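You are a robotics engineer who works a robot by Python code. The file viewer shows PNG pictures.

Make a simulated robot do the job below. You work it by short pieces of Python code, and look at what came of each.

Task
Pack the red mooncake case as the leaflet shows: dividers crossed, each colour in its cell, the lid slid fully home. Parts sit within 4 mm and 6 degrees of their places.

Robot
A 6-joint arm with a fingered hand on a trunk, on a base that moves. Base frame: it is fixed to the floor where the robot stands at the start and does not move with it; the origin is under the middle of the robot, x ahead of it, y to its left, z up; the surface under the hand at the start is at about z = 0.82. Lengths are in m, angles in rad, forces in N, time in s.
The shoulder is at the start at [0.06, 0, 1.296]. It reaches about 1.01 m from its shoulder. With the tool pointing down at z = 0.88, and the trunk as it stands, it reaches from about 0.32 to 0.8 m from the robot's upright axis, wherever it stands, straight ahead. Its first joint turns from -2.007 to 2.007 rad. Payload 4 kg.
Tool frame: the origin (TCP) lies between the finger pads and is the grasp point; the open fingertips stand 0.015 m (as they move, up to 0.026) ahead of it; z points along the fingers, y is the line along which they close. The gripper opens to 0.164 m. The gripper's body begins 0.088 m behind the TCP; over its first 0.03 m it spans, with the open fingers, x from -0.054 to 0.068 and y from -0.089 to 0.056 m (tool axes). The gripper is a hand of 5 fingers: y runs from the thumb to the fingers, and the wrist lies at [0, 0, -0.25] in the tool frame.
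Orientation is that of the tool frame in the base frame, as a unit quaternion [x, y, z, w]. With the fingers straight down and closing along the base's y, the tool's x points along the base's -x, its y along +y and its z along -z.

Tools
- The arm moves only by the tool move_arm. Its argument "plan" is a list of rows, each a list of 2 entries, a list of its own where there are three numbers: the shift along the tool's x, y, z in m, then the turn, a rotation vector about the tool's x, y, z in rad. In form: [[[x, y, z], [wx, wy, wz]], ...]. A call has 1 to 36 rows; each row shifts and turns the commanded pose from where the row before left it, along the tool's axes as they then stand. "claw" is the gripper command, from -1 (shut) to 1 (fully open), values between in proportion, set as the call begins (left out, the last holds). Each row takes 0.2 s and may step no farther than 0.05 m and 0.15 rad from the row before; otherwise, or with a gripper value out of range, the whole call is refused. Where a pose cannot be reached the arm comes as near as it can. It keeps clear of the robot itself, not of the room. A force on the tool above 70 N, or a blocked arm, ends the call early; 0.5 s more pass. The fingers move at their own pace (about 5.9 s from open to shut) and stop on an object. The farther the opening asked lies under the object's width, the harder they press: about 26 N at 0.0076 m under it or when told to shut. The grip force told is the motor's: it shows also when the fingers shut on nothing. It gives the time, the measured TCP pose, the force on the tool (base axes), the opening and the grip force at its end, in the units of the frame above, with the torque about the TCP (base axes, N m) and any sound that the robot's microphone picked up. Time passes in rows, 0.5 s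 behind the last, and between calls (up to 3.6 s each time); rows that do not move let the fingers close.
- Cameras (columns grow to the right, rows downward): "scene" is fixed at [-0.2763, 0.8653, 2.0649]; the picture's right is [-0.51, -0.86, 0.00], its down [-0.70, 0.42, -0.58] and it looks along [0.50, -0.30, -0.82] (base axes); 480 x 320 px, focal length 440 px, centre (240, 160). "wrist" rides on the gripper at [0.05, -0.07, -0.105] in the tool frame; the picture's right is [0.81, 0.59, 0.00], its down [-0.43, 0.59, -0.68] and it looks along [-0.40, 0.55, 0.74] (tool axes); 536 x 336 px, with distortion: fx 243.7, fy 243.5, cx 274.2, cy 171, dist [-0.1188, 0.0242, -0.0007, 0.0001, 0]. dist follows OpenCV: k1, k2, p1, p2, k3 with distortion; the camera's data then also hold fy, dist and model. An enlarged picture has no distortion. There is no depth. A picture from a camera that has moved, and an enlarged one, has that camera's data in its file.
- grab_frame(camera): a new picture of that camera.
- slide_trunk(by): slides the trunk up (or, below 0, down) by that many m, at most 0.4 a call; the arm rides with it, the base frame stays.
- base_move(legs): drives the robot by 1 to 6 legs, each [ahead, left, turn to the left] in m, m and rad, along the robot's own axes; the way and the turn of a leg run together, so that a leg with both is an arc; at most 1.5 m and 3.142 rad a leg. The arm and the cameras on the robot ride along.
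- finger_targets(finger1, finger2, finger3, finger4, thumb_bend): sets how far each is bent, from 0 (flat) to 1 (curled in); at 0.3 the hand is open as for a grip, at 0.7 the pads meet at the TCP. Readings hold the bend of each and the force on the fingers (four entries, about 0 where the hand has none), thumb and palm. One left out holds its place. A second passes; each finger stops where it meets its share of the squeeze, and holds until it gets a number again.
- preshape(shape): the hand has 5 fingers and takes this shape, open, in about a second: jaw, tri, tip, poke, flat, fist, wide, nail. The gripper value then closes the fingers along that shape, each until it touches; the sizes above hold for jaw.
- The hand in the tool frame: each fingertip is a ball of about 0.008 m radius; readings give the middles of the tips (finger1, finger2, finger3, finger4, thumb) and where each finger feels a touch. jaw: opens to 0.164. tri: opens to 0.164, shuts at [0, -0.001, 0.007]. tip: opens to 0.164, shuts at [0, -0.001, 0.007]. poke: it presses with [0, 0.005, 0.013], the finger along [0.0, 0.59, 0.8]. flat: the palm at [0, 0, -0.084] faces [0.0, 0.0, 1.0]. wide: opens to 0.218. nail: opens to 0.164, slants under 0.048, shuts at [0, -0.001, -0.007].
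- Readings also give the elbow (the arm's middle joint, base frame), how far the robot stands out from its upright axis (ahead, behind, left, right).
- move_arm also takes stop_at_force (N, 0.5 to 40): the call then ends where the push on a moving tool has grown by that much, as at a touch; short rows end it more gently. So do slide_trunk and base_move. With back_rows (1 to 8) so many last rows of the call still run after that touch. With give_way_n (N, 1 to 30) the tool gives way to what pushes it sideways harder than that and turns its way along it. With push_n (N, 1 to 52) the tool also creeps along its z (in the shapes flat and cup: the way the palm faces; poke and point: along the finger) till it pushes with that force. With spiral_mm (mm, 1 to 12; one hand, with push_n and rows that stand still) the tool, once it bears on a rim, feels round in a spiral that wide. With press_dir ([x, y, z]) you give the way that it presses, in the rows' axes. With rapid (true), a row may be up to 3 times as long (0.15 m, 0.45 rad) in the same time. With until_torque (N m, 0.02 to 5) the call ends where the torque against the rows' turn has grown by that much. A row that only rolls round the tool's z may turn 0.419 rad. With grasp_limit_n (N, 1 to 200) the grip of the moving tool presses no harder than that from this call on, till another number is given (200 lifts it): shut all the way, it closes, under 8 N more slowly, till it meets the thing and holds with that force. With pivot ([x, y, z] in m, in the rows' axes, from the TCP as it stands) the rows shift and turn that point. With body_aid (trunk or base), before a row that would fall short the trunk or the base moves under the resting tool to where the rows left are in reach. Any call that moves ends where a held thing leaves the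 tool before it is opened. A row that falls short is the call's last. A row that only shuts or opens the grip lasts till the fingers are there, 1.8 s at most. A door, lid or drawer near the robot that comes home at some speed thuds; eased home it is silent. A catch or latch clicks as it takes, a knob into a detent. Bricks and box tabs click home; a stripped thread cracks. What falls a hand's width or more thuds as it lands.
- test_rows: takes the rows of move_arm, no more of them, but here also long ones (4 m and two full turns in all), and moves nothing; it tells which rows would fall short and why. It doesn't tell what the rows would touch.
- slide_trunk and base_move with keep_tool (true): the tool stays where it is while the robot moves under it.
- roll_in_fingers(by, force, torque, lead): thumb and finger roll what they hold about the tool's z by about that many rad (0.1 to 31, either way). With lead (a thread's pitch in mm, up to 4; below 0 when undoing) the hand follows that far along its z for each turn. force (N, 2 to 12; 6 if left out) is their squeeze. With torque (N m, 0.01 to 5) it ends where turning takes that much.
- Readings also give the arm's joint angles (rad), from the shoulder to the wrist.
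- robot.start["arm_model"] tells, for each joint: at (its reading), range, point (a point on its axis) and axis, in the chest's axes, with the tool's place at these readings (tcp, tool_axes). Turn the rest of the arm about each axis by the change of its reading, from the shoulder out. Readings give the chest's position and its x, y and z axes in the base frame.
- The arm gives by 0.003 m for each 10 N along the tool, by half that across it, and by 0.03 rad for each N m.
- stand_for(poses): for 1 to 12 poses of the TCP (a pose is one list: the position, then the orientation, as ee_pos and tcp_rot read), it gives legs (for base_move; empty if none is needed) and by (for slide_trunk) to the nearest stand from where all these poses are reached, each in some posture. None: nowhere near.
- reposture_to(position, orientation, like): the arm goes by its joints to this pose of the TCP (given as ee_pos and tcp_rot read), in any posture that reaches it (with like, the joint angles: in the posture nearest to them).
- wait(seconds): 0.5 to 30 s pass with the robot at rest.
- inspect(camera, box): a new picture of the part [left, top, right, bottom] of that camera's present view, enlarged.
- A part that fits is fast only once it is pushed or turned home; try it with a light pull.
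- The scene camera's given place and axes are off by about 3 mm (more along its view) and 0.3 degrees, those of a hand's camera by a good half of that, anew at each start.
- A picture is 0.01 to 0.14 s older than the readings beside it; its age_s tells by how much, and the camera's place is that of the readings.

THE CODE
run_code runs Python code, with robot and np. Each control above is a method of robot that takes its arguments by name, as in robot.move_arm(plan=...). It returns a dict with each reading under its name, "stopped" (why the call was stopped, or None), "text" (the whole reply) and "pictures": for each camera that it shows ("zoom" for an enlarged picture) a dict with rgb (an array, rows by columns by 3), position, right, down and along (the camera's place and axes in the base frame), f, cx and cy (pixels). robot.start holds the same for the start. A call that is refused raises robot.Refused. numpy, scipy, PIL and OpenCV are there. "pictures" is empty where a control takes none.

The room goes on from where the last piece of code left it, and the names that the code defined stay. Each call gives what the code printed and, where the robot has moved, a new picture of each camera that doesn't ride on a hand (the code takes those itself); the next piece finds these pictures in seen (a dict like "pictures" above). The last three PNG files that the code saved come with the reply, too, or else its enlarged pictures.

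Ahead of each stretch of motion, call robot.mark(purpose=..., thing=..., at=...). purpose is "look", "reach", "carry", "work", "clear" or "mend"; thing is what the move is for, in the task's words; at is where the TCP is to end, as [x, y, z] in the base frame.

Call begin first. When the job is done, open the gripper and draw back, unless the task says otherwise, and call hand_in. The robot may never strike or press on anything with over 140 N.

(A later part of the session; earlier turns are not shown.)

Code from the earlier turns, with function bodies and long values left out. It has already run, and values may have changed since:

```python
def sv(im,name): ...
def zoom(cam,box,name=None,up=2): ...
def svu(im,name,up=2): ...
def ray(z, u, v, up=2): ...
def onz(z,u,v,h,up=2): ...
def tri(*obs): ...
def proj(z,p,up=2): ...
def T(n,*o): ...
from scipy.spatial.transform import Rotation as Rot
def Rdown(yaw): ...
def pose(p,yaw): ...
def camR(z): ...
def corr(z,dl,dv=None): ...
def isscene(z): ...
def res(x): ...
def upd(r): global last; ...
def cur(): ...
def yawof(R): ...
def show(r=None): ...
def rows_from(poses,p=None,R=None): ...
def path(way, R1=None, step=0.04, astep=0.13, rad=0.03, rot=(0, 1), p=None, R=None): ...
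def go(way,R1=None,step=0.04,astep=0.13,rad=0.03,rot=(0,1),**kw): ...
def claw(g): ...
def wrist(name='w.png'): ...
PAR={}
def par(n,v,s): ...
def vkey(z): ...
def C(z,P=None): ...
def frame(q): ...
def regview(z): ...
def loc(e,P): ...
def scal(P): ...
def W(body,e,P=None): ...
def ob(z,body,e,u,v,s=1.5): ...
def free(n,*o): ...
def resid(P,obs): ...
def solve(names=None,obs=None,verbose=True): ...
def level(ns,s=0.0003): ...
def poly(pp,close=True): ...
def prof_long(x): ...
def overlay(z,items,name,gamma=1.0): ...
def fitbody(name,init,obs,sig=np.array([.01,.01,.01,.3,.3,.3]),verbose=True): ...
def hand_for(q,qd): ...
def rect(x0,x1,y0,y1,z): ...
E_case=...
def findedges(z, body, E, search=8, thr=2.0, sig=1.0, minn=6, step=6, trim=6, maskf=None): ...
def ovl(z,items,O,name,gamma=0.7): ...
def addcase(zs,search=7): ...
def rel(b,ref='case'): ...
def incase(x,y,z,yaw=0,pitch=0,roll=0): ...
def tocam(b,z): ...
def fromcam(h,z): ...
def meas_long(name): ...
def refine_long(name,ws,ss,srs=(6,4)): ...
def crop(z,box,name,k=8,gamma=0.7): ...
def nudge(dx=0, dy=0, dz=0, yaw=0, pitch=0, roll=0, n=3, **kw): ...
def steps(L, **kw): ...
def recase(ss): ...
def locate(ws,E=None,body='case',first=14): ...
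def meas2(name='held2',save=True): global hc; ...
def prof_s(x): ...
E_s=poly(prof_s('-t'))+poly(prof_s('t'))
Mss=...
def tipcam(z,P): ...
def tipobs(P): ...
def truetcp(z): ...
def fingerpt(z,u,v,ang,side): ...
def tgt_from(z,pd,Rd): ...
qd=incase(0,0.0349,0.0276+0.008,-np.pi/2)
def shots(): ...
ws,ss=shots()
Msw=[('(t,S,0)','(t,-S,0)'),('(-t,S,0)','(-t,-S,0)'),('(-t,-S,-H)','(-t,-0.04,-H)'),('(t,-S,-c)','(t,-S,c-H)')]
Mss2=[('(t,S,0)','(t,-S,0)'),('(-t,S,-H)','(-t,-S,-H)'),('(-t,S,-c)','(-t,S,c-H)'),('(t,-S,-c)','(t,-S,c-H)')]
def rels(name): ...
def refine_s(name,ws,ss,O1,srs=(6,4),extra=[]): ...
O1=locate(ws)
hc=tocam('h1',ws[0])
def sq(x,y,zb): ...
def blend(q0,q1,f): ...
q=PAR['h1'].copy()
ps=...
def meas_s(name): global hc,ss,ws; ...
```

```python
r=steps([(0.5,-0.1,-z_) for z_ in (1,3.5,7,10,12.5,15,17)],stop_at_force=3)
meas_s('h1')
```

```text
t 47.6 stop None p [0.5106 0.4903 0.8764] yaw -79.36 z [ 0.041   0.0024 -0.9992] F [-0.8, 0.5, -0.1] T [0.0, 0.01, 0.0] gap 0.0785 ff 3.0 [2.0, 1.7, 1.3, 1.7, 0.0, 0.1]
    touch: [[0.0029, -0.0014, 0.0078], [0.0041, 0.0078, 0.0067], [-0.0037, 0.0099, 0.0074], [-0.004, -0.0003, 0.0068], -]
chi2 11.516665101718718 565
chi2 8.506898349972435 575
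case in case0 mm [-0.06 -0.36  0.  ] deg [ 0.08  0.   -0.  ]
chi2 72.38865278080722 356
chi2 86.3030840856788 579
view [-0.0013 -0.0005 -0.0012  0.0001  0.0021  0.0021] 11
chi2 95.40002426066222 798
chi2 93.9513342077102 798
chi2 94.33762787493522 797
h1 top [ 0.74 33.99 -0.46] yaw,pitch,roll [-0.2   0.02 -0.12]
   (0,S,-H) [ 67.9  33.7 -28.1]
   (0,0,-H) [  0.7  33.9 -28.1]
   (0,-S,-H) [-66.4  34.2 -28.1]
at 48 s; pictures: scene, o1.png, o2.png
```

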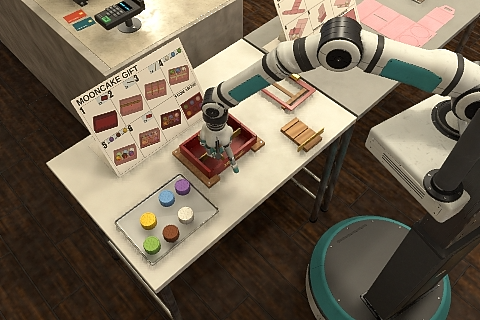

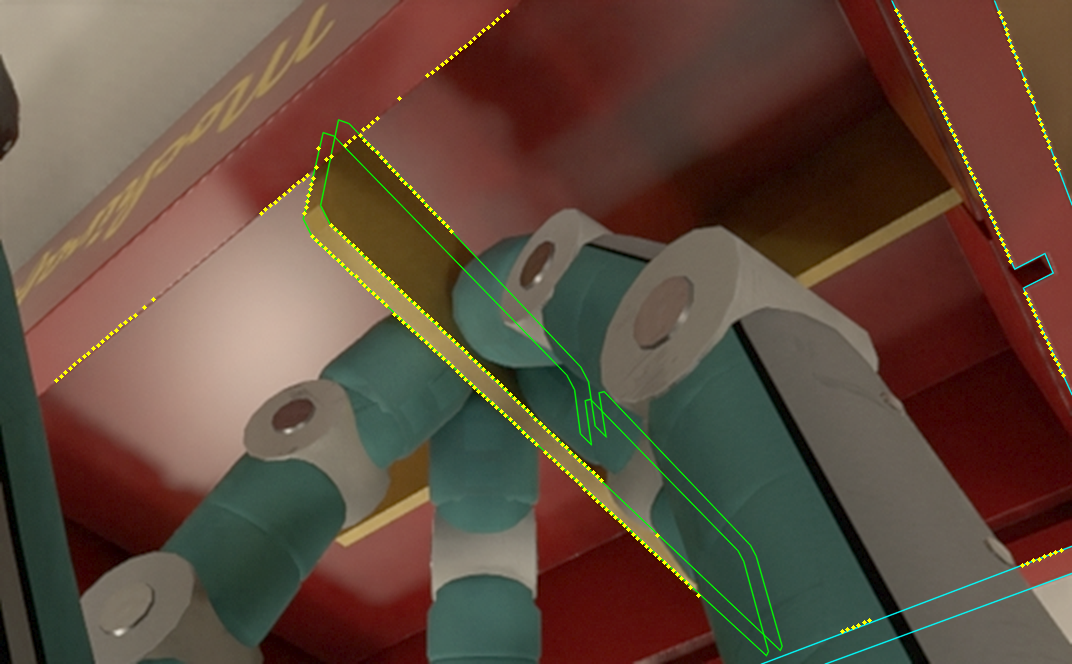

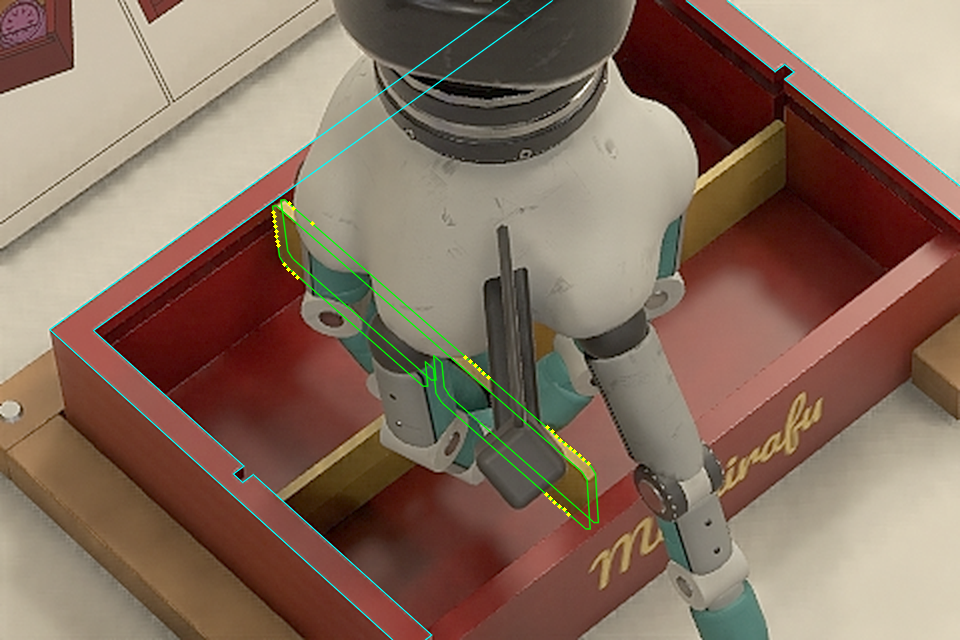

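```python
r=steps([(-0.3,0.3,-z_) for z_ in (2,6,10,14,17.5,20,21.5,22.8)],stop_at_force=3)
meas_s('h1')
```

```text
t 49.5 stop None p [0.5115 0.4914 0.8545] yaw -79.36 z [ 0.041   0.0024 -0.9992] F [-0.1, -0.3, 2.2] T [-0.02, 0.0, -0.03] gap 0.0785 ff 3.2 [2.0, 1.7, 1.4, 2.0, 0.0, 0.0]
    touch: [[0.0036, -0.0014, 0.0073], [0.004, 0.0078, 0.006], [-0.0042, 0.0091, 0.0071], [-0.0042, -0.0019, 0.0071], -]
chi2 20.153822216224853 595
chi2 12.180736580371736 601
case in case0 mm [-0.08 -0.36  0.  ] deg [ 0.07  0.   -0.  ]
chi2 30.08394910992388 517
chi2 30.835740560177193 556
view [-0.0002 -0.0001  0.0004 -0.0007 -0.0002  0.0018] 8
chi2 35.236911247996105 747
  big True h1 ('(-t,S,-H)', '(-t,-S,-H)') [286.974 312.838] [ 0.4  0.7  0.7  0.7 -3.  -3.5]
chi2 59.40778398770851 747
chi2 38.38667368875693 746
h1 top [  0.59  35.56 -22.49] yaw,pitch,roll [ 0.05  0.08 -0.84]
   (0,S,-H) [ 67.7  35.2 -50.2]
   (0,0,-H) [  0.5  35.2 -50.1]
   (0,-S,-H) [-66.6  35.1 -50. ]
at 49 s; pictures: scene, o1.png, o2.png
```

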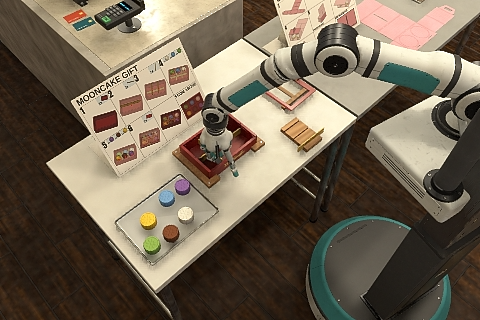

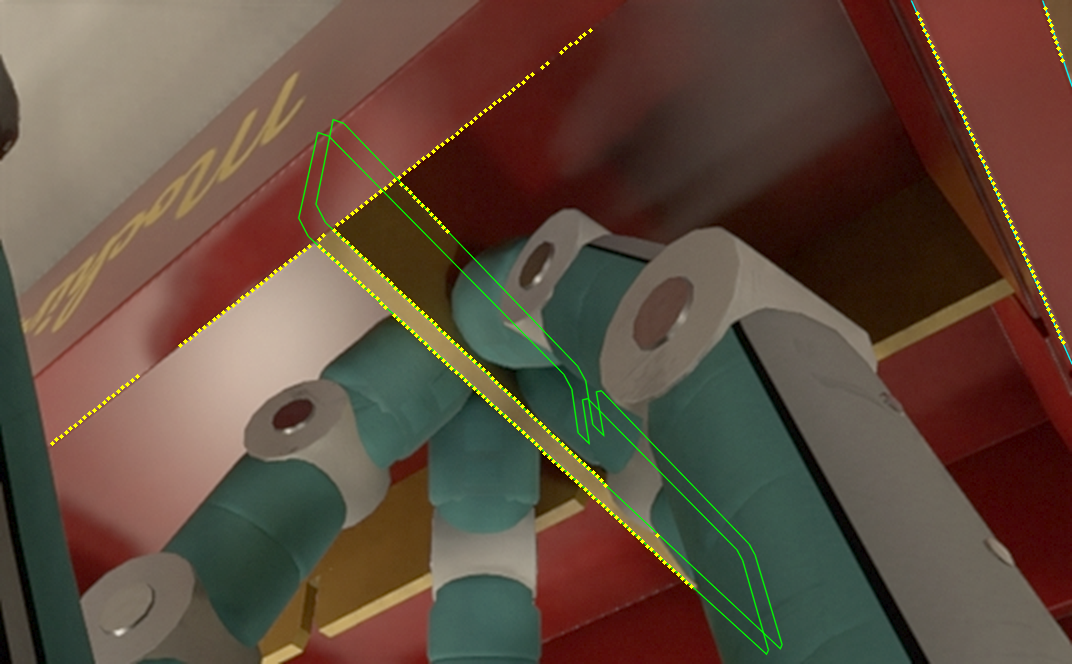

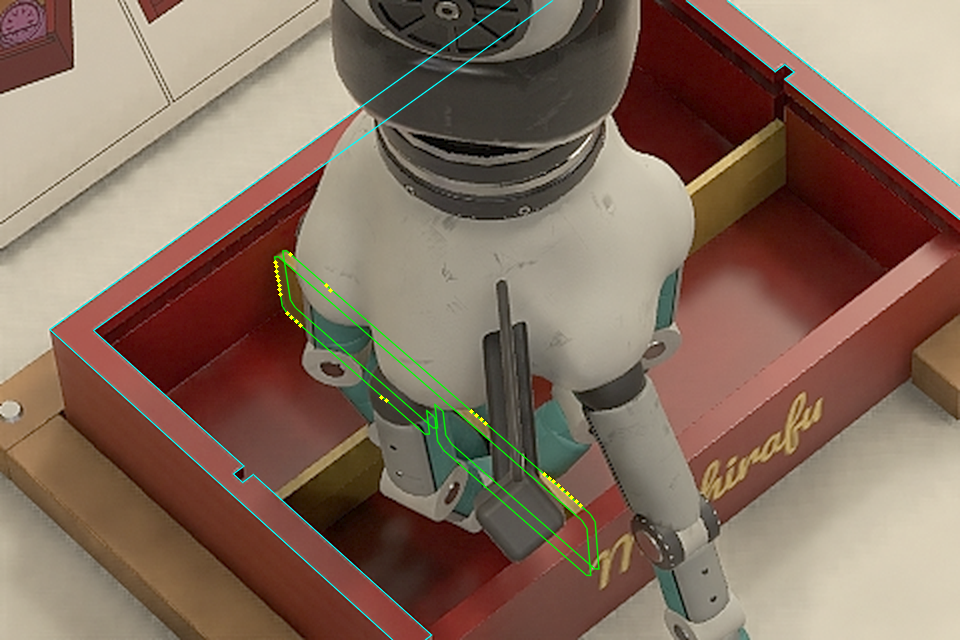

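```python
p,R=cur()
robot.mark(purpose='clear',thing='first short divider',at=[float(p[0]),float(p[1]),0.915])
r=upd(robot.finger_targets(finger1=0.65,finger2=0.652,finger3=0.652,finger4=0.65)); show(); print(r['bend'],r['fingertips'])
assert max(r['finger forces'])<0.5
r=steps([(-1,0,4),(-2,0,14),(-2,0,30),(-2,0,48),(-2,0,60)])
q=PAR['s2b']; g2_=q[:3]-Rdown(q[3])[:,1]*0.034+[0,0,0.0003]
robot.mark(purpose='reach',thing='second short divider',at=list(map(float,g2_)))
r=upd(robot.finger_targets(finger2=0.615,finger3=0.615))
sr_=zoom('scene',[258,105,338,158])
for k in (4,3):
    O=findedges(sr_,'s2b',Mss,k); solve(['s2b'],O,False)
print(PAR['s2b'],len(O)); ovl(sr_,[('s2b',E_s)],O,'o1.png')
q=PAR['s2b']; g2_=q[:3]-Rdown(q[3])[:,1]*0.034+[0,0,0.0003]
r=go([np.r_[g2_[:2],0.92],np.r_[g2_[:2],0.878]],Rdown(q[3]),step=0.035,astep=0.12,rot=(0,0.92),rad=0.035)
wb_=zoom('wrist',[170,20,380,200]); regview(wb_)
overlay(wb_,[('s2b',E_s)],'o2.png')
sc_=zoom('scene',[175,108,265,180],'o3.png')
```

```text
t 50.6 stop None p [0.5114 0.4914 0.854 ] yaw -79.36 z [ 0.041   0.0024 -0.9992] F [-0.2, -0.8, -0.7] T [0.02, 0.01, -0.01] gap 0.0775 ff 0.4 [0.0, 0.1, 0.1, 0.0, 0.0, 0.0]
[0.66, 0.66, 0.65, 0.65, 0.3] [[0.0152, -0.0052, 0.0067], [0.0102, 0.0142, 0.0058], [-0.0113, 0.0151, 0.0071], [-0.0167, -0.0049, 0.0066], [-0.0005, -0.0969, 0.0042]]
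t 52.0 stop None p [0.509  0.4894 0.9145] yaw -79.44 z [ 0.0438  0.0026 -0.999 ] F [0.1, 0.3, -0.2] T [0.01, -0.01, 0.03] gap 0.0774 ff 0.0 [0.0, 0.1, 0.1, 0.0, 0.1, 0.0]
chi2 5.318514009614104 93
chi2 5.5143517489799905 93
[0.4063 0.1732 0.8552 0.1991 0.0022 0.    ] 5
17 rows t 57.1 stop None p [0.412  0.1414 0.8762] yaw 11.48 z [ 0.  0. -1.] F [0.2, 0.2, 0.2] T [-0.05, -0.03, -0.01] gap 0.0774 ff 0.0 [0.0, 0.0, 0.0, 0.1, 0.2, 0.0]
at 57 s; pictures: scene, o1.png, o2.png, o3.png
```

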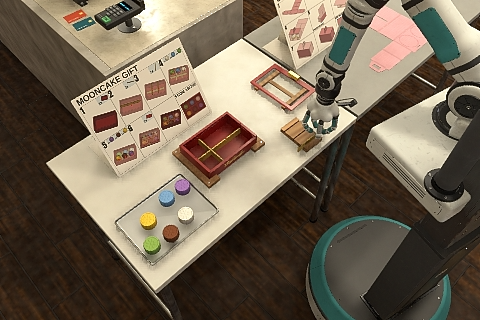

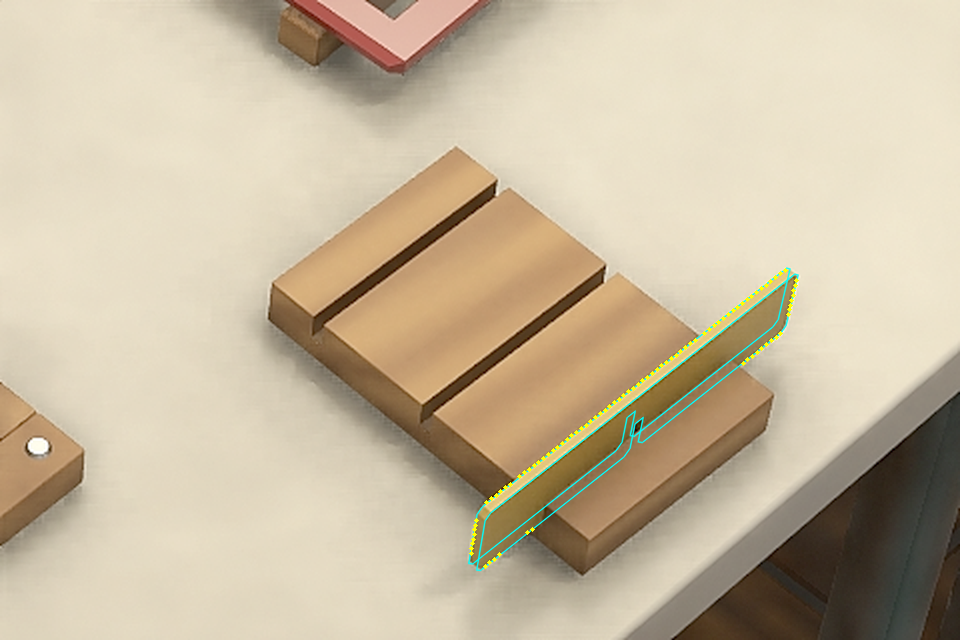

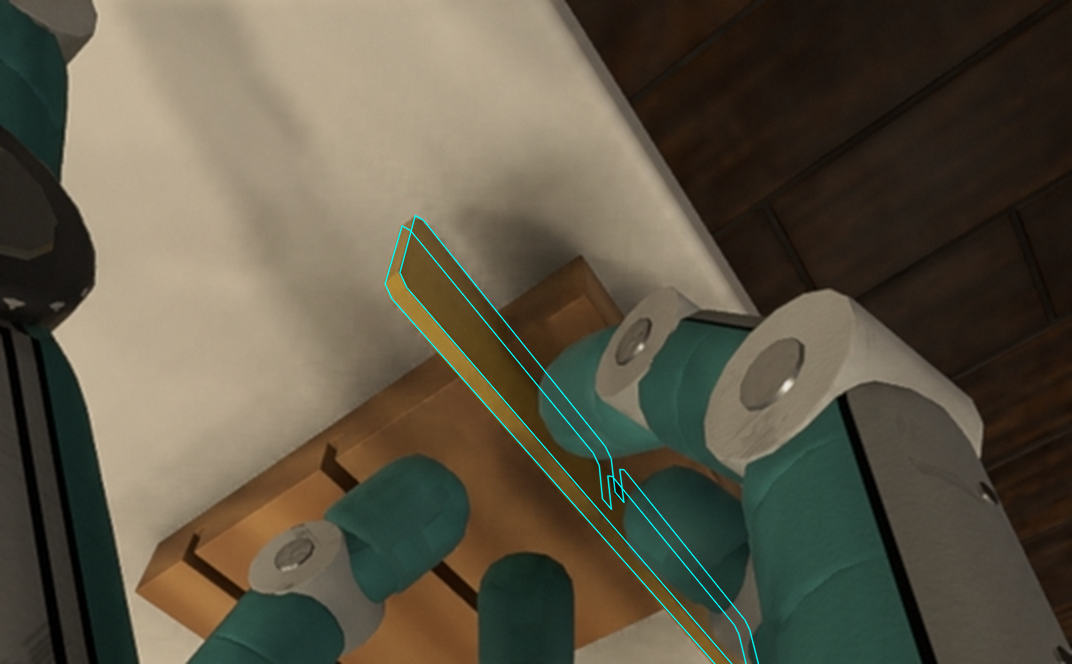

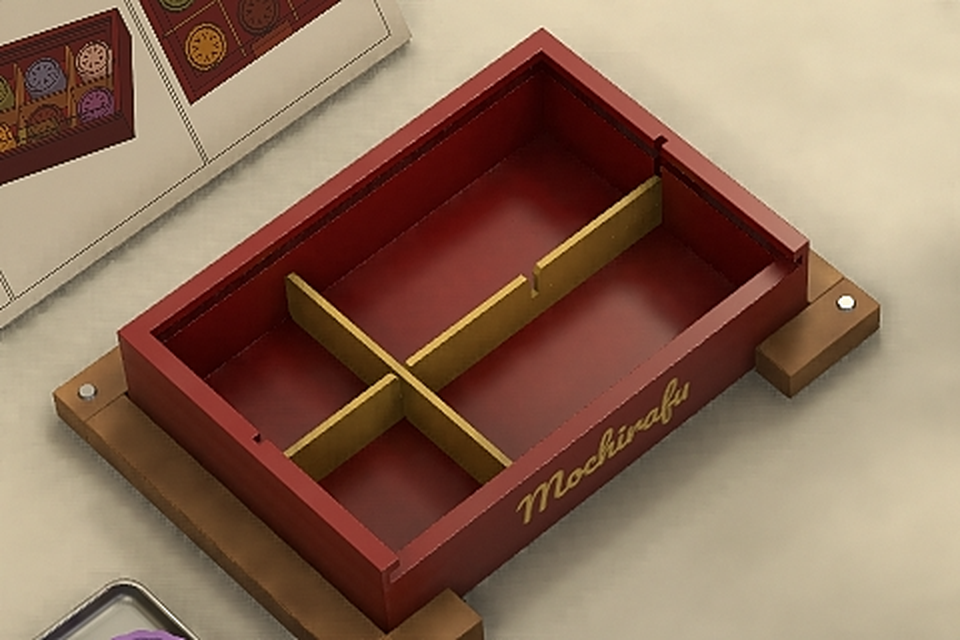

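```python
O=findedges(wb_,'s2b',Msw,5); solve([vkey(wb_)],O); 
pd,Rd=tgt_from(wb_,g2_,Rdown(q[3]))
r=go([pd],Rd,step=0.009)
r=upd(robot.finger_targets(finger1=0.707,finger2=0.677,finger3=0.677,finger4=0.707)); show()
if min(r['finger forces'][:4])<1.2: r=upd(robot.wait(seconds=0.5)); show()
print(r['bend'],r['fingertips'])
wb_=zoom('wrist',[190,60,380,230]); regview(wb_)
overlay(wb_,[('s2b',E_s)],'o1.png')
```

```text
v0.3761_0.0630_0.9821 [-0.0001  0.     -0.0001 -0.0003 -0.0001  0.0011] +- [0.0002 0.0002 0.0003 0.0009 0.0009 0.0008]
chi2 5.635550571388549 171
4 rows t 58.2 stop None p [0.4141 0.1402 0.855 ] yaw 11.36 z [-0.002  -0.0002 -1.    ] F [-0.3, 0.8, 0.6] T [0.01, 0.02, -0.01] gap 0.0774 ff 0.1 [0.1, 0.0, 0.0, 0.0, 0.0, 0.0]
t 59.5 stop None p [0.414  0.1403 0.8552] yaw 11.36 z [ 0.  0. -1.] F [-1.3, -0.2, -0.2] T [-0.02, -0.01, -0.01] gap 0.0789 ff 0.6 [0.3, 0.0, 0.0, 0.2, 0.0, 0.1]
    touch: [[0.0019, -0.0028, 0.0086], -, -, -, -]
t 60.0 stop None p [0.4139 0.1403 0.8553] yaw 11.36 z [-0.002  -0.0002 -1.    ] F [-0.2, -0.6, -0.1] T [0.02, 0.0, 0.02] gap 0.0793 ff 2.8 [1.9, 0.7, 0.8, 1.7, 0.0, 0.0]
    touch: [[0.0025, -0.0032, 0.0074], [0.0041, 0.01, 0.0067], [-0.0056, 0.0085, 0.0066], [-0.0034, -0.0012, 0.0068], -]
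[0.69, 0.66, 0.66, 0.69, 0.3] [[0.0074, -0.003, 0.0073], [0.0086, 0.0124, 0.0067], [-0.0083, 0.0121, 0.0073], [-0.008, -0.0028, 0.0073], [-0.0005, -0.0969, 0.0042]]
at 60 s; pictures: scene, o1.png
```

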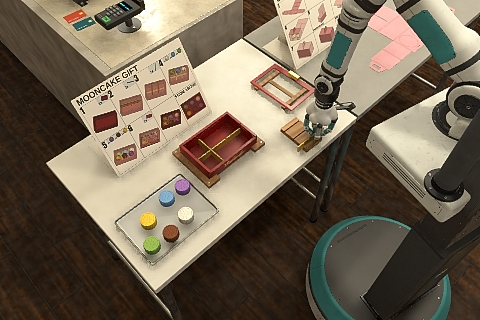

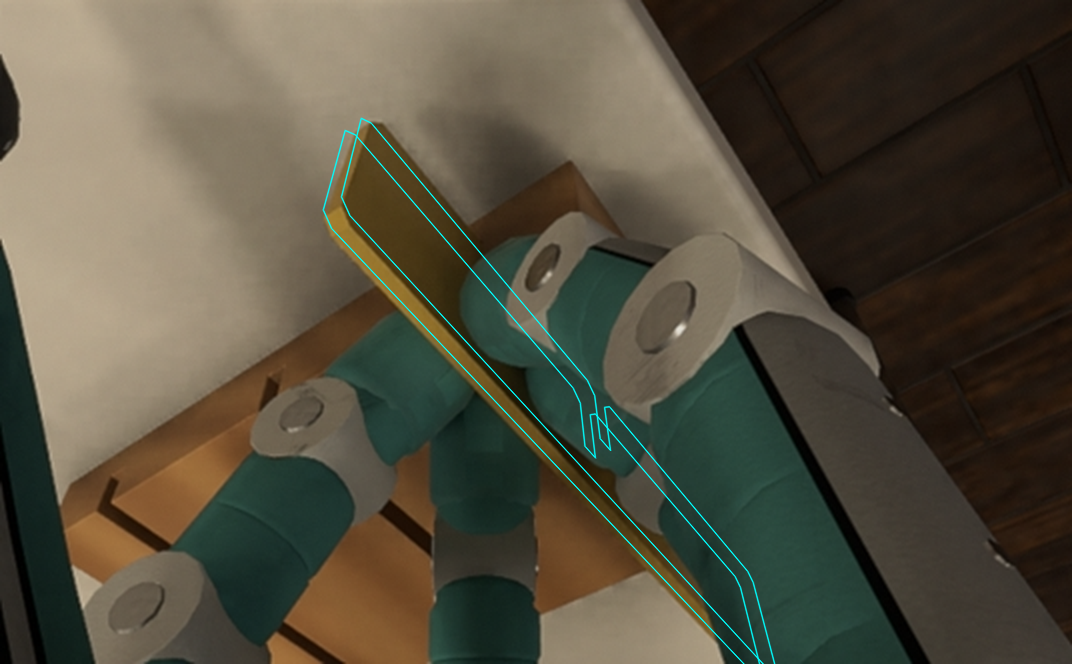

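```python
p,R=cur()
qd=incase(-0.001,-0.0341,0.0276+0.009,-np.pi/2); Rd=Rdown(qd[3]); pd=qd[:3]-Rd[:,1]*0.034
robot.mark(purpose='carry',thing='second short divider',at=[float(pd[0]),float(pd[1]),0.853])
ps=[(p+[0,0,h],R) for h in (0.0005,0.003,0.009,0.019,0.033)]
ps+=path([np.r_[p[:2],0.935],np.r_[pd[:2],0.935],pd],Rd,step=0.03,astep=0.11,rad=0.035,rot=(0.02,0.92),p=ps[-1][0],R=R)
r=upd(robot.move_arm(plan=rows_from(ps))); show(); print(r['fingertips'])
def shots():
    ws=[zoom('wrist',b) for b in ([190,60,380,230],[20,0,330,200],[300,0,536,200],[150,150,330,290])]
    ss=[zoom('scene',[168,135,248,188]),zoom('scene',[195,105,275,158]),zoom('scene',[185,112,265,165])]
    return ws,ss
ws,ss=shots(); recase(ss[:2]); O1=locate(ws)
svu(ws[0]['rgb'],'o1.png'); svu(ss[2]['rgb'],'o2.png')
```

```text
t 65.0 stop None p [0.523  0.4217 0.9115] yaw -76.76 z [ 0.0072 -0.0006 -1.    ] F [-1.3, 0.5, -0.8] T [-0.02, 0.0, -0.04] gap 0.0796 ff 1.9 [1.8, 0.1, 0.0, 1.8, 0.1, 0.0]
    touch: [[0.003, -0.0016, 0.007], -, -, [-0.0048, -0.0012, 0.0076], -]
[[0.0074, -0.003, 0.0073], [0.0093, 0.0121, 0.0067], [-0.0083, 0.0121, 0.0073], [-0.0092, -0.0015, 0.0067], [-0.0005, -0.0969, 0.0042]]
chi2 9.066881926915128 582
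chi2 9.986114755981374 588
case in case0 mm [-0.05 -0.34  0.  ] deg [ 0.1  0.  -0. ]
chi2 111.83943804445904 872
chi2 110.58673786783311 907
view [-0.0003  0.0005 -0.0003 -0.0018  0.0026  0.0005] 17
at 65 s; pictures: scene, o1.png, o2.png
```

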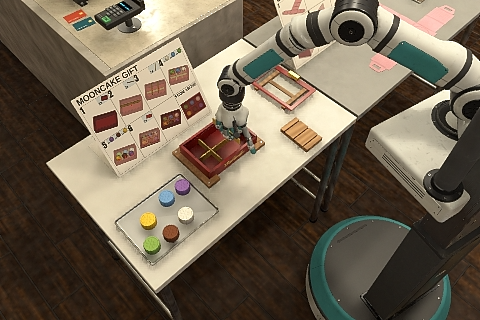

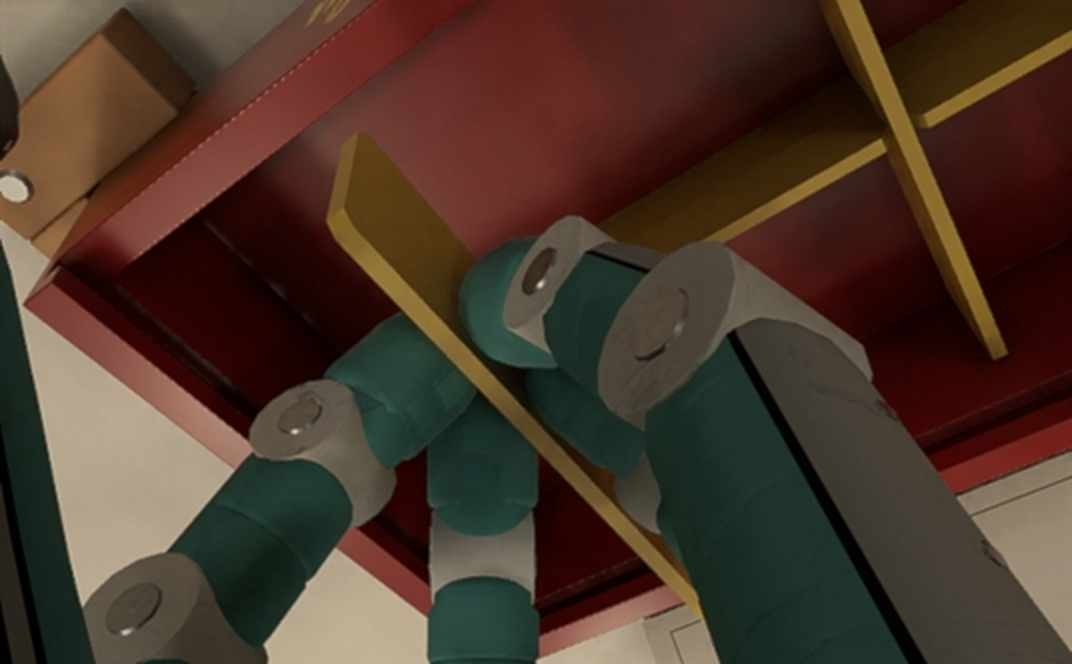

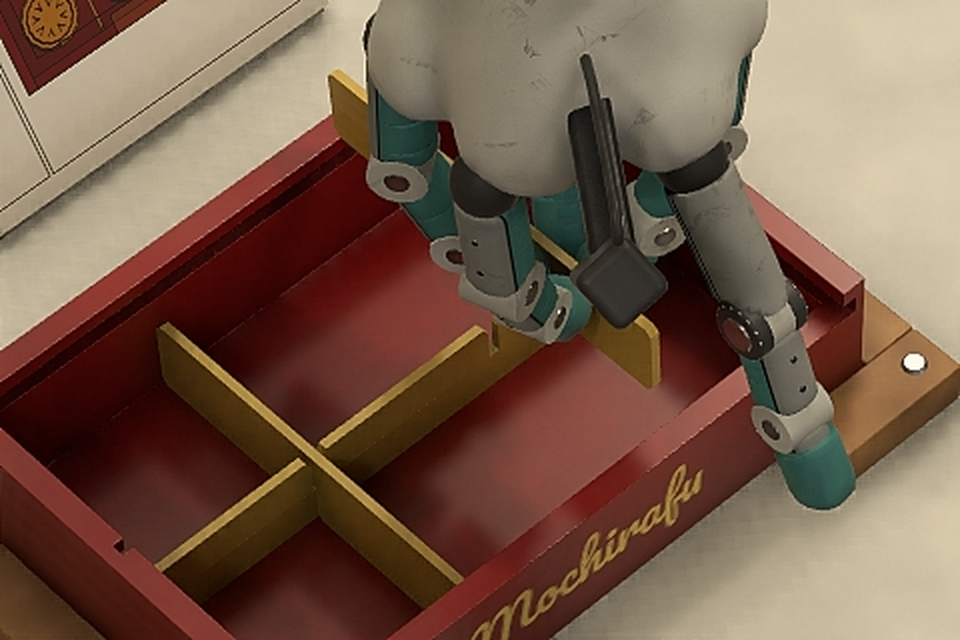

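```python
q=fitbody('h2',qd,[(ws[0],'(t,-S,-c)',326,221),(ws[0],'(-t,-S,c-H)',360,132),(ws[0],'(t,c-S,0)',335,241),(ss[2],'(-t,S,-c)',328,77),(ss[2],'(t,-S,c-H)',661,381),(ss[2],'(t,-S,-c)',659,329)])
O2=refine_s('h2',ws,ss,O1); hc=tocam('h2',ws[0])
r=upd(robot.finger_targets(finger2=0.682,finger3=0.682)); show(); print(r['fingertips'])
meas_s('h2')
```

```text
chi2 7.187875514152667 12
h2 [0.5567 0.4293 0.9085] [-76.9223  -1.307   -0.6878]
chi2 117.12464605331628 1161
chi2 116.58055557122117 1162
h2 top [ -0.93 -34.9   35.03] yaw,pitch,roll [-0.01  0.65 -1.48]
   (0,S,-H) [ 65.9 -35.6   6.6]
   (0,0,-H) [ -1.2 -35.6   7.4]
   (0,-S,-H) [-68.4 -35.6   8.2]
t 66.3 stop None p [0.5234 0.4218 0.9112] yaw -76.76 z [ 0.01   -0.0003 -1.    ] F [-0.2, 0.5, 0.0] T [-0.01, -0.03, 0.01] gap 0.0785 ff 2.5 [0.1, 2.4, 2.6, 0.0, 0.0, 0.0]
    touch: [-, [0.0042, 0.008, 0.0072], [-0.0037, 0.0077, 0.0064], -, -]
[[0.0074, -0.003, 0.0073], [0.008, 0.0106, 0.0066], [-0.0081, 0.0107, 0.007], [-0.0102, -0.0029, 0.0071], [-0.0005, -0.0969, 0.0042]]
chi2 6.742059347400121 578
chi2 9.351998161424381 583
case in case0 mm [-0.06 -0.38  0.  ] deg [ 0.09  0.   -0.  ]
chi2 120.60999460929742 873
chi2 109.33372911367573 909
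view [-0.0004  0.0005 -0.0003 -0.0018  0.0024  0.0004] 17
  big True h2 ('(t,S,0)', '(t,-S,0)') [383.352   99.1227] [-9.8 -8.9 -8.4 -8.3 -8.9 -2.4  0.3  0.2  0.2 -0.2 -0.3]
chi2 381.40363098603376 1058
chi2 196.261556686704 1133
chi2 194.24412200508743 1146
h2 top [  0.67 -35.05  32.79] yaw,pitch,roll [ 3.59 -0.89  4.18]
   (0,S,-H) [ 68.  -28.8   6.3]
   (0,0,-H) [  1.  -33.    5.2]
   (0,-S,-H) [-66.  -37.2   4.2]
at 66 s; pictures: scene, o1.png, o2.png
```

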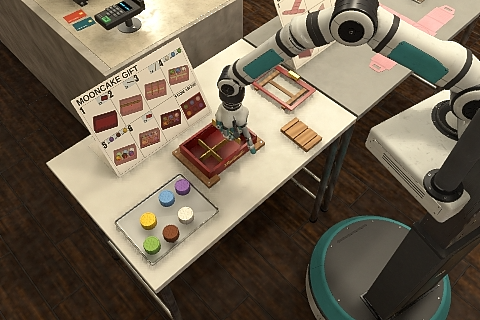

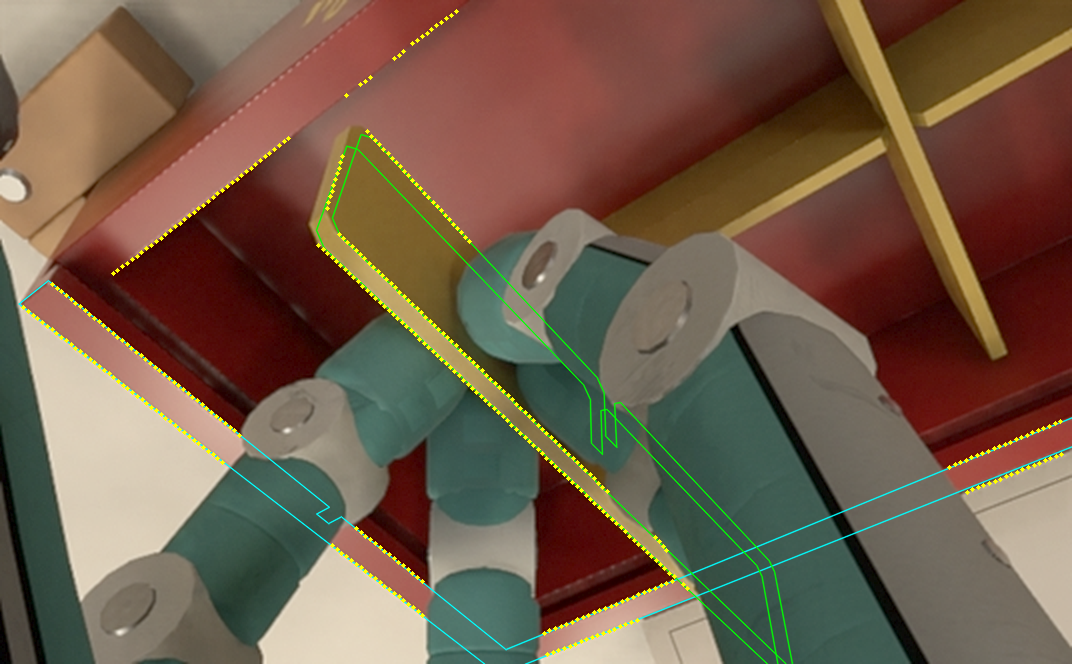

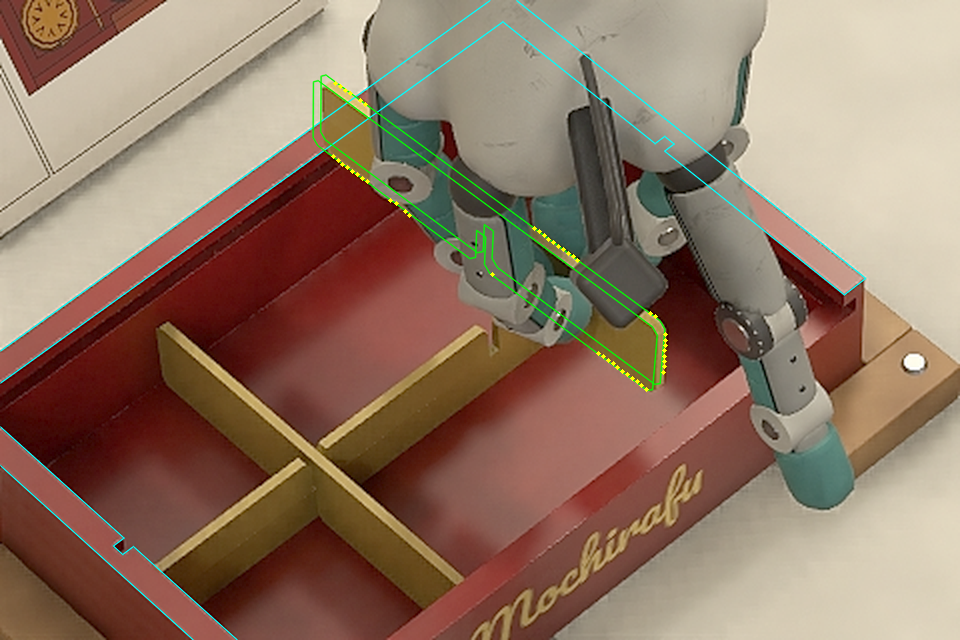

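```python
O1=locate(ws,first=5)
q=fitbody('h2',qd,[(ws[0],'(t,-S,-c)',308,224),(ws[0],'(-t,-S,c-H)',354,123),(ws[0],'(t,c-S,0)',316,243),(ss[2],'(-t,S,-c)',321,81),(ss[2],'(t,-S,c-H)',663,383),(ss[2],'(t,-S,-c)',666,329)])
O2=refine_s('h2',ws,ss,O1,(5,4)); hc=tocam('h2',ws[0])
```

```text
chi2 139.41062487091565 909
chi2 109.09241156237562 909
view [-0.0004  0.0005 -0.0003 -0.0018  0.0024  0.0004] 17
chi2 1.5765904656045189 12
h2 [0.5549 0.43   0.9104] [-74.7814   3.9727  -0.3676]
chi2 113.81844363101578 1115
chi2 115.80441288740572 1158
h2 top [ -1.63 -34.39  34.01] yaw,pitch,roll [2.31 1.52 3.42]
   (0,S,-H) [ 64.6 -30.1   4.6]
   (0,0,-H) [ -2.4 -32.8   6.4]
   (0,-S,-H) [-69.5 -35.5   8.2]
at 66 s; pictures: o1.png, o2.png
```

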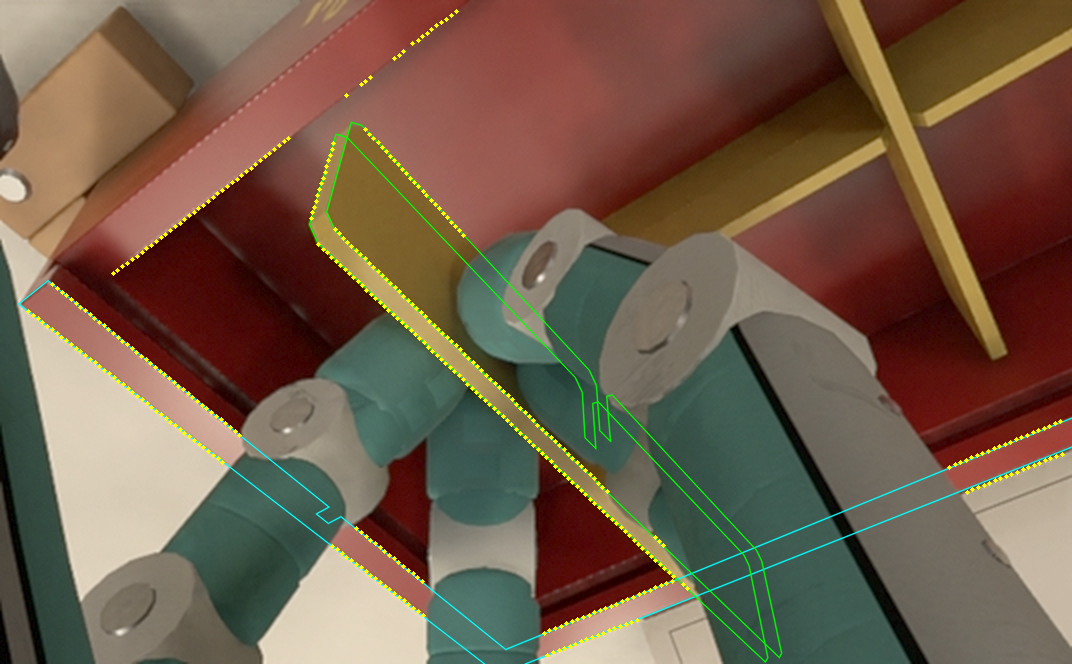

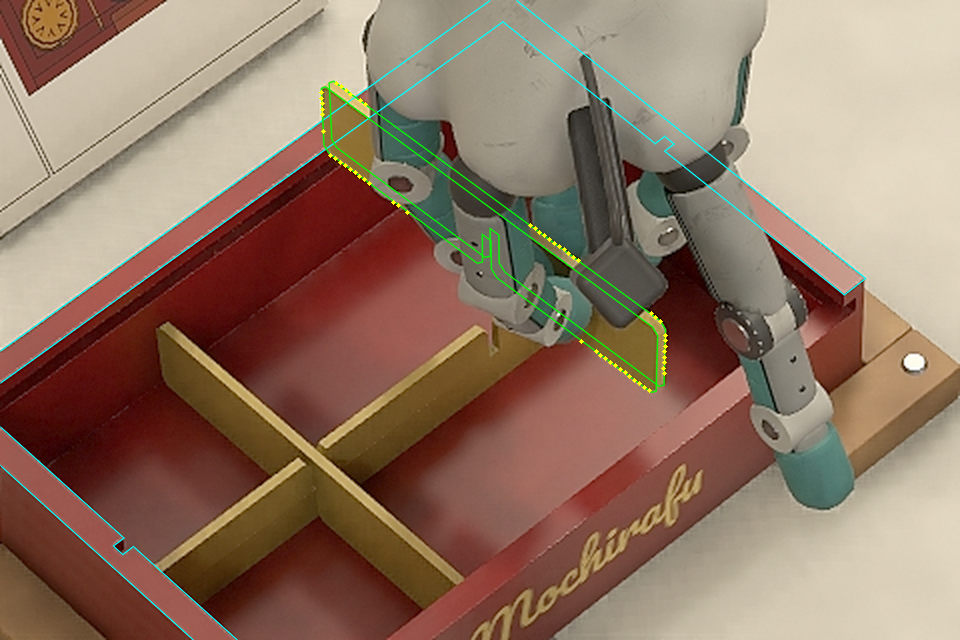

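```python
q=PAR['h2'].copy(); Y=-34.1
ps=[hand_for(q,blend(q,sq(-2,Y,4),0.5))]+[hand_for(q,sq(x,Y,z_)) for x,z_ in ((-2,3),(-1.8,-1),(-1.3,-5),(-0.8,-8),(-0.5,-9.5))]
r=upd(robot.move_arm(plan=rows_from(ps))); show()
meas_s('h2')
```

```text
t 67.8 stop None p [0.5244 0.4236 0.8941] yaw -78.98 z [ 0.0443 -0.0469 -0.9979] F [0.1, 1.0, -0.5] T [-0.02, -0.01, -0.02] gap 0.078 ff 3.0 [0.1, 3.2, 3.5, 0.1, 0.1, 0.1]
    touch: [-, [0.0031, 0.0083, 0.0072], [-0.0027, 0.0079, 0.0065], -, -]
chi2 5.406501847174956 558
chi2 5.674814595999699 565
case in case0 mm [-0.05 -0.35  0.  ] deg [ 0.1  0.  -0. ]
chi2 24.8494146623677 880
chi2 23.920541705551017 940
view [ 0.0007  0.0005 -0.0004  0.0012  0.0001  0.0003] 17
chi2 33.2201720511787 1167
chi2 34.951251415597994 1169
chi2 36.31571926855564 1171
h2 top [ -0.63 -33.53  18.47] yaw,pitch,roll [-0.39  0.96 -0.06]
   (0,S,-H) [ 66.  -34.  -10.3]
   (0,0,-H) [ -1.1 -33.6  -9.2]
   (0,-S,-H) [-68.2 -33.1  -8. ]
at 68 s; pictures: scene, o1.png, o2.png
```

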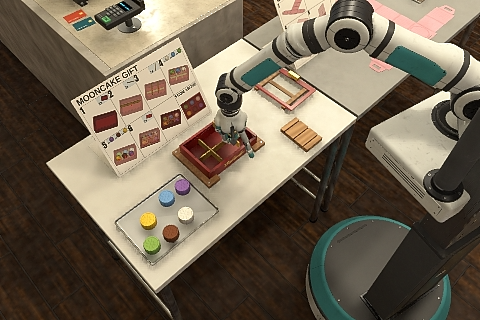

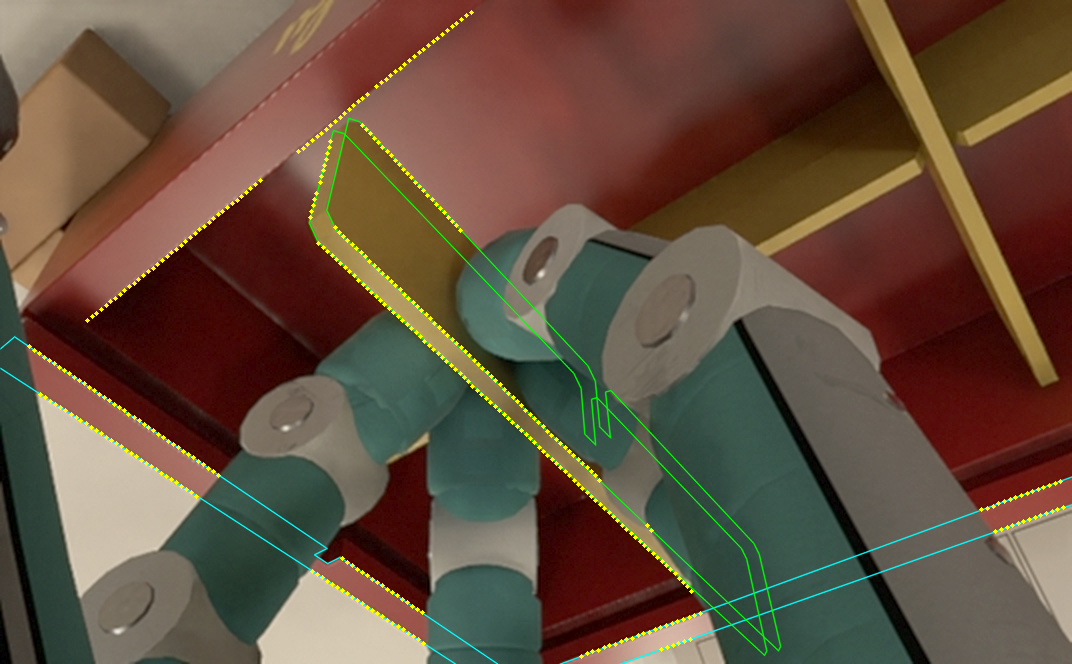

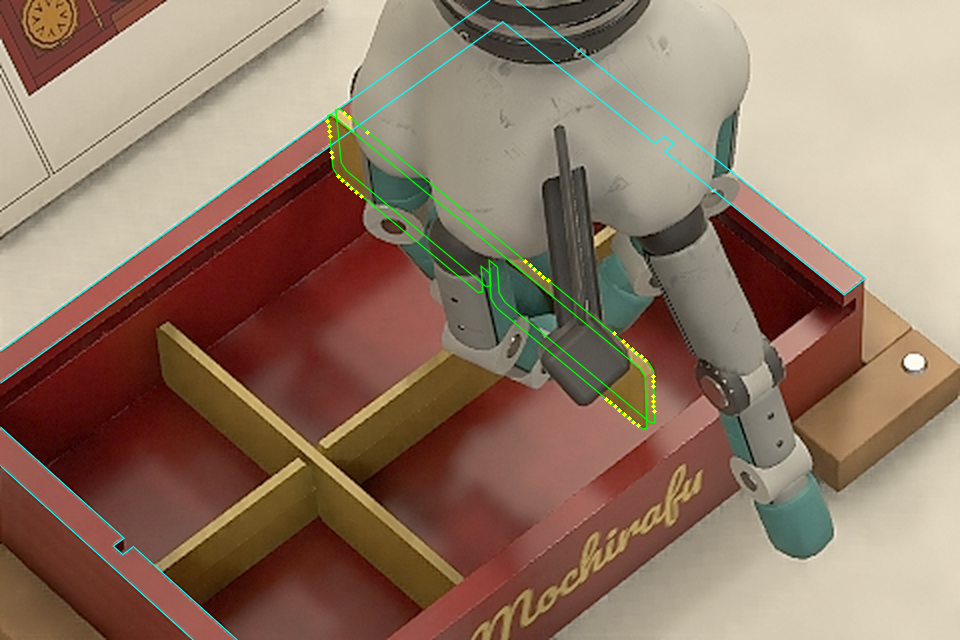

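```python
q=PAR['h2'].copy()
ps=[hand_for(q,sq(-0.3,-34.0,z_)) for z_ in (-10,-11.5,-14,-17.5,-21,-23.5,-26,-28)]
r=upd(robot.move_arm(plan=rows_from(ps),stop_at_force=3)); show()
meas_s('h2')
```

```text
t 70.0 stop stopped in row 8: the force on the tool changed by as much as was asked; the commanded pose now lies on the row's line, as far along as the tool got p [0.525  0.4244 0.8802] yaw -78.63 z [ 0.0612 -0.045  -0.9971] F [0.2, 0.0, 1.8] T [-0.01, 0.02, 0.0] gap 0.0787 ff 4.2 [0.1, 4.2, 2.8, 2.5, 0.0, 0.1]
    touch: [-, [0.0028, 0.0077, 0.007], [-0.004, 0.0071, 0.0072], [-0.005, -0.0012, 0.0065], -]
chi2 6.5993879938870315 561
chi2 6.260307737914088 566
case in case0 mm [-0.89 -0.41  0.  ] deg [-0.03  0.   -0.  ]
chi2 22.251350331397063 714
chi2 27.3367351413929 787
view [ 0.0005  0.0005 -0.0001  0.0013  0.0018 -0.0001] 16
chi2 57.31931154685117 807
chi2 60.61205645046999 809
chi2 63.89195961791286 807
h2 top [  1.69 -34.75   2.84] yaw,pitch,roll [ 1.95 -1.55 -0.16]
   (0,S,-H) [ 69.5 -32.5 -23. ]
   (0,0,-H) [  2.4 -34.8 -24.8]
   (0,-S,-H) [-64.7 -37.1 -26.6]
at 70 s; pictures: scene, o1.png, o2.png
```

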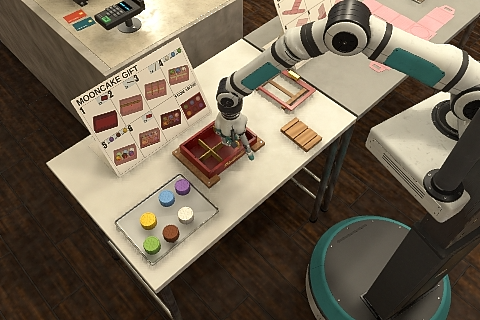

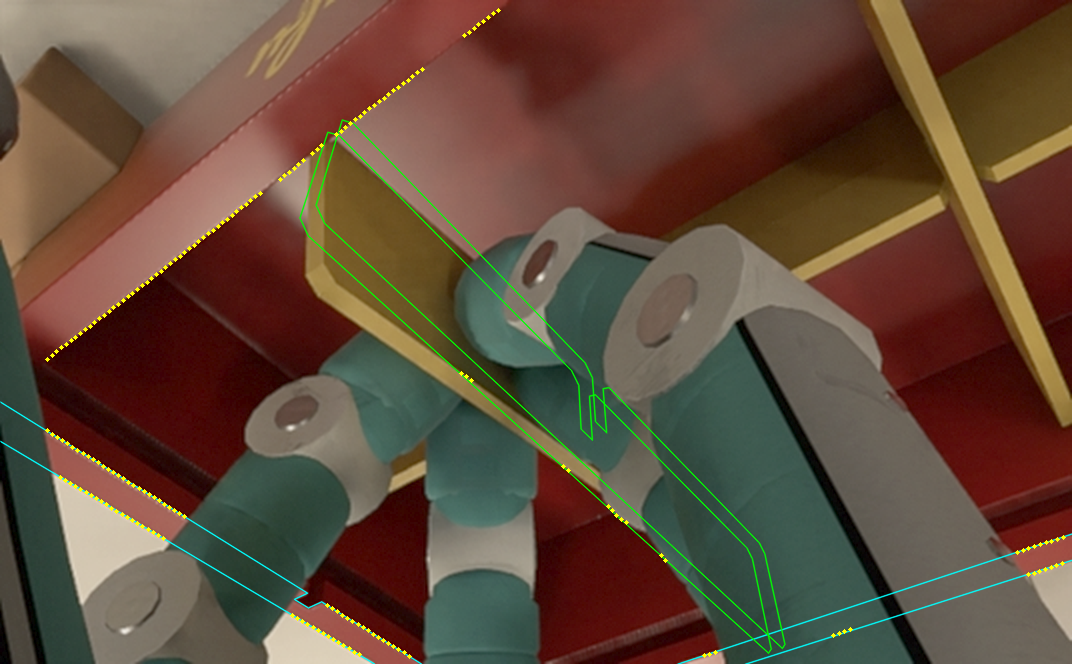

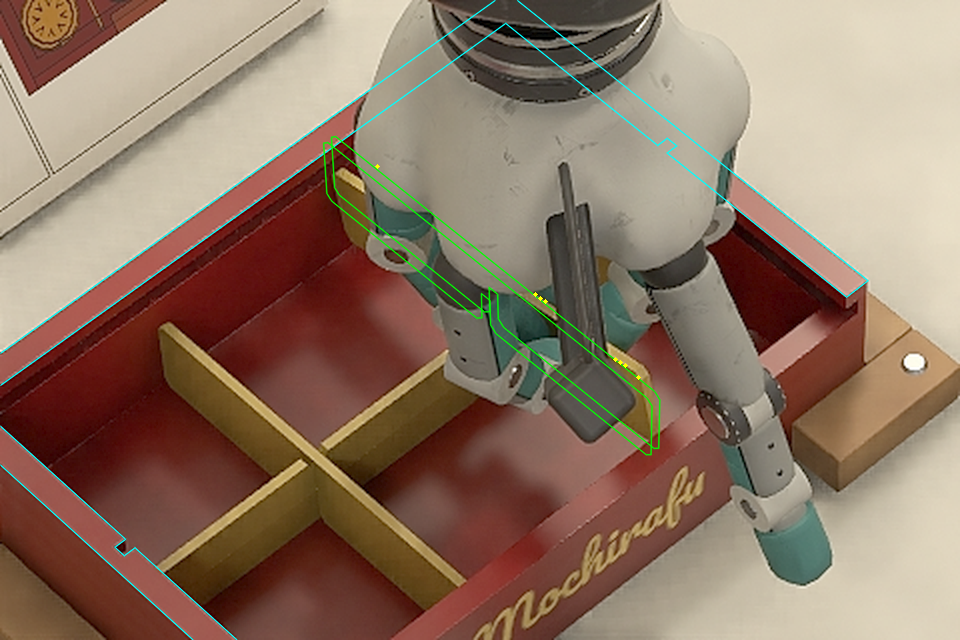

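```python
O1=locate(ws,first=5)
q=fitbody('h2',sq(0,-34,-25),[(ws[0],'(t,-S,-c)',305,275),(ws[0],'(-t,-S,-c)',324,264),(ws[0],'(t,c-S,0)',318,295),(ss[2],'(-t,S,-c)',335,177),(ss[2],'(t,S-c,0)',345,167),(ss[2],'(t,-S,-c)',649,377)])
O2=refine_s('h2',ws,ss,O1,(7,5,4)); hc=tocam('h2',ws[0])
crop(ws[0],[260,100,440,320],'o3.png',6)
```

```text
chi2 27.056344427402216 773
chi2 26.7333139708302 784
view [ 0.0005  0.0005 -0.0001  0.0013  0.0018 -0.0002] 16
chi2 8.79540536621585 12
h2 [0.5582 0.4305 0.8757] [-77.6798   1.6707 -11.1866]
chi2 71.43609435117251 984
chi2 72.44624696575568 982
chi2 72.3915115109007 982
h2 top [  2.87 -34.57   0.61] yaw,pitch,roll [ 0.29 11.07  0.71]
   (0,S,-H) [ 63.5 -33.9 -39.4]
   (0,0,-H) [ -2.4 -34.3 -26.5]
   (0,-S,-H) [-68.3 -34.6 -13.6]
at 70 s; pictures: o1.png, o2.png, o3.png
```

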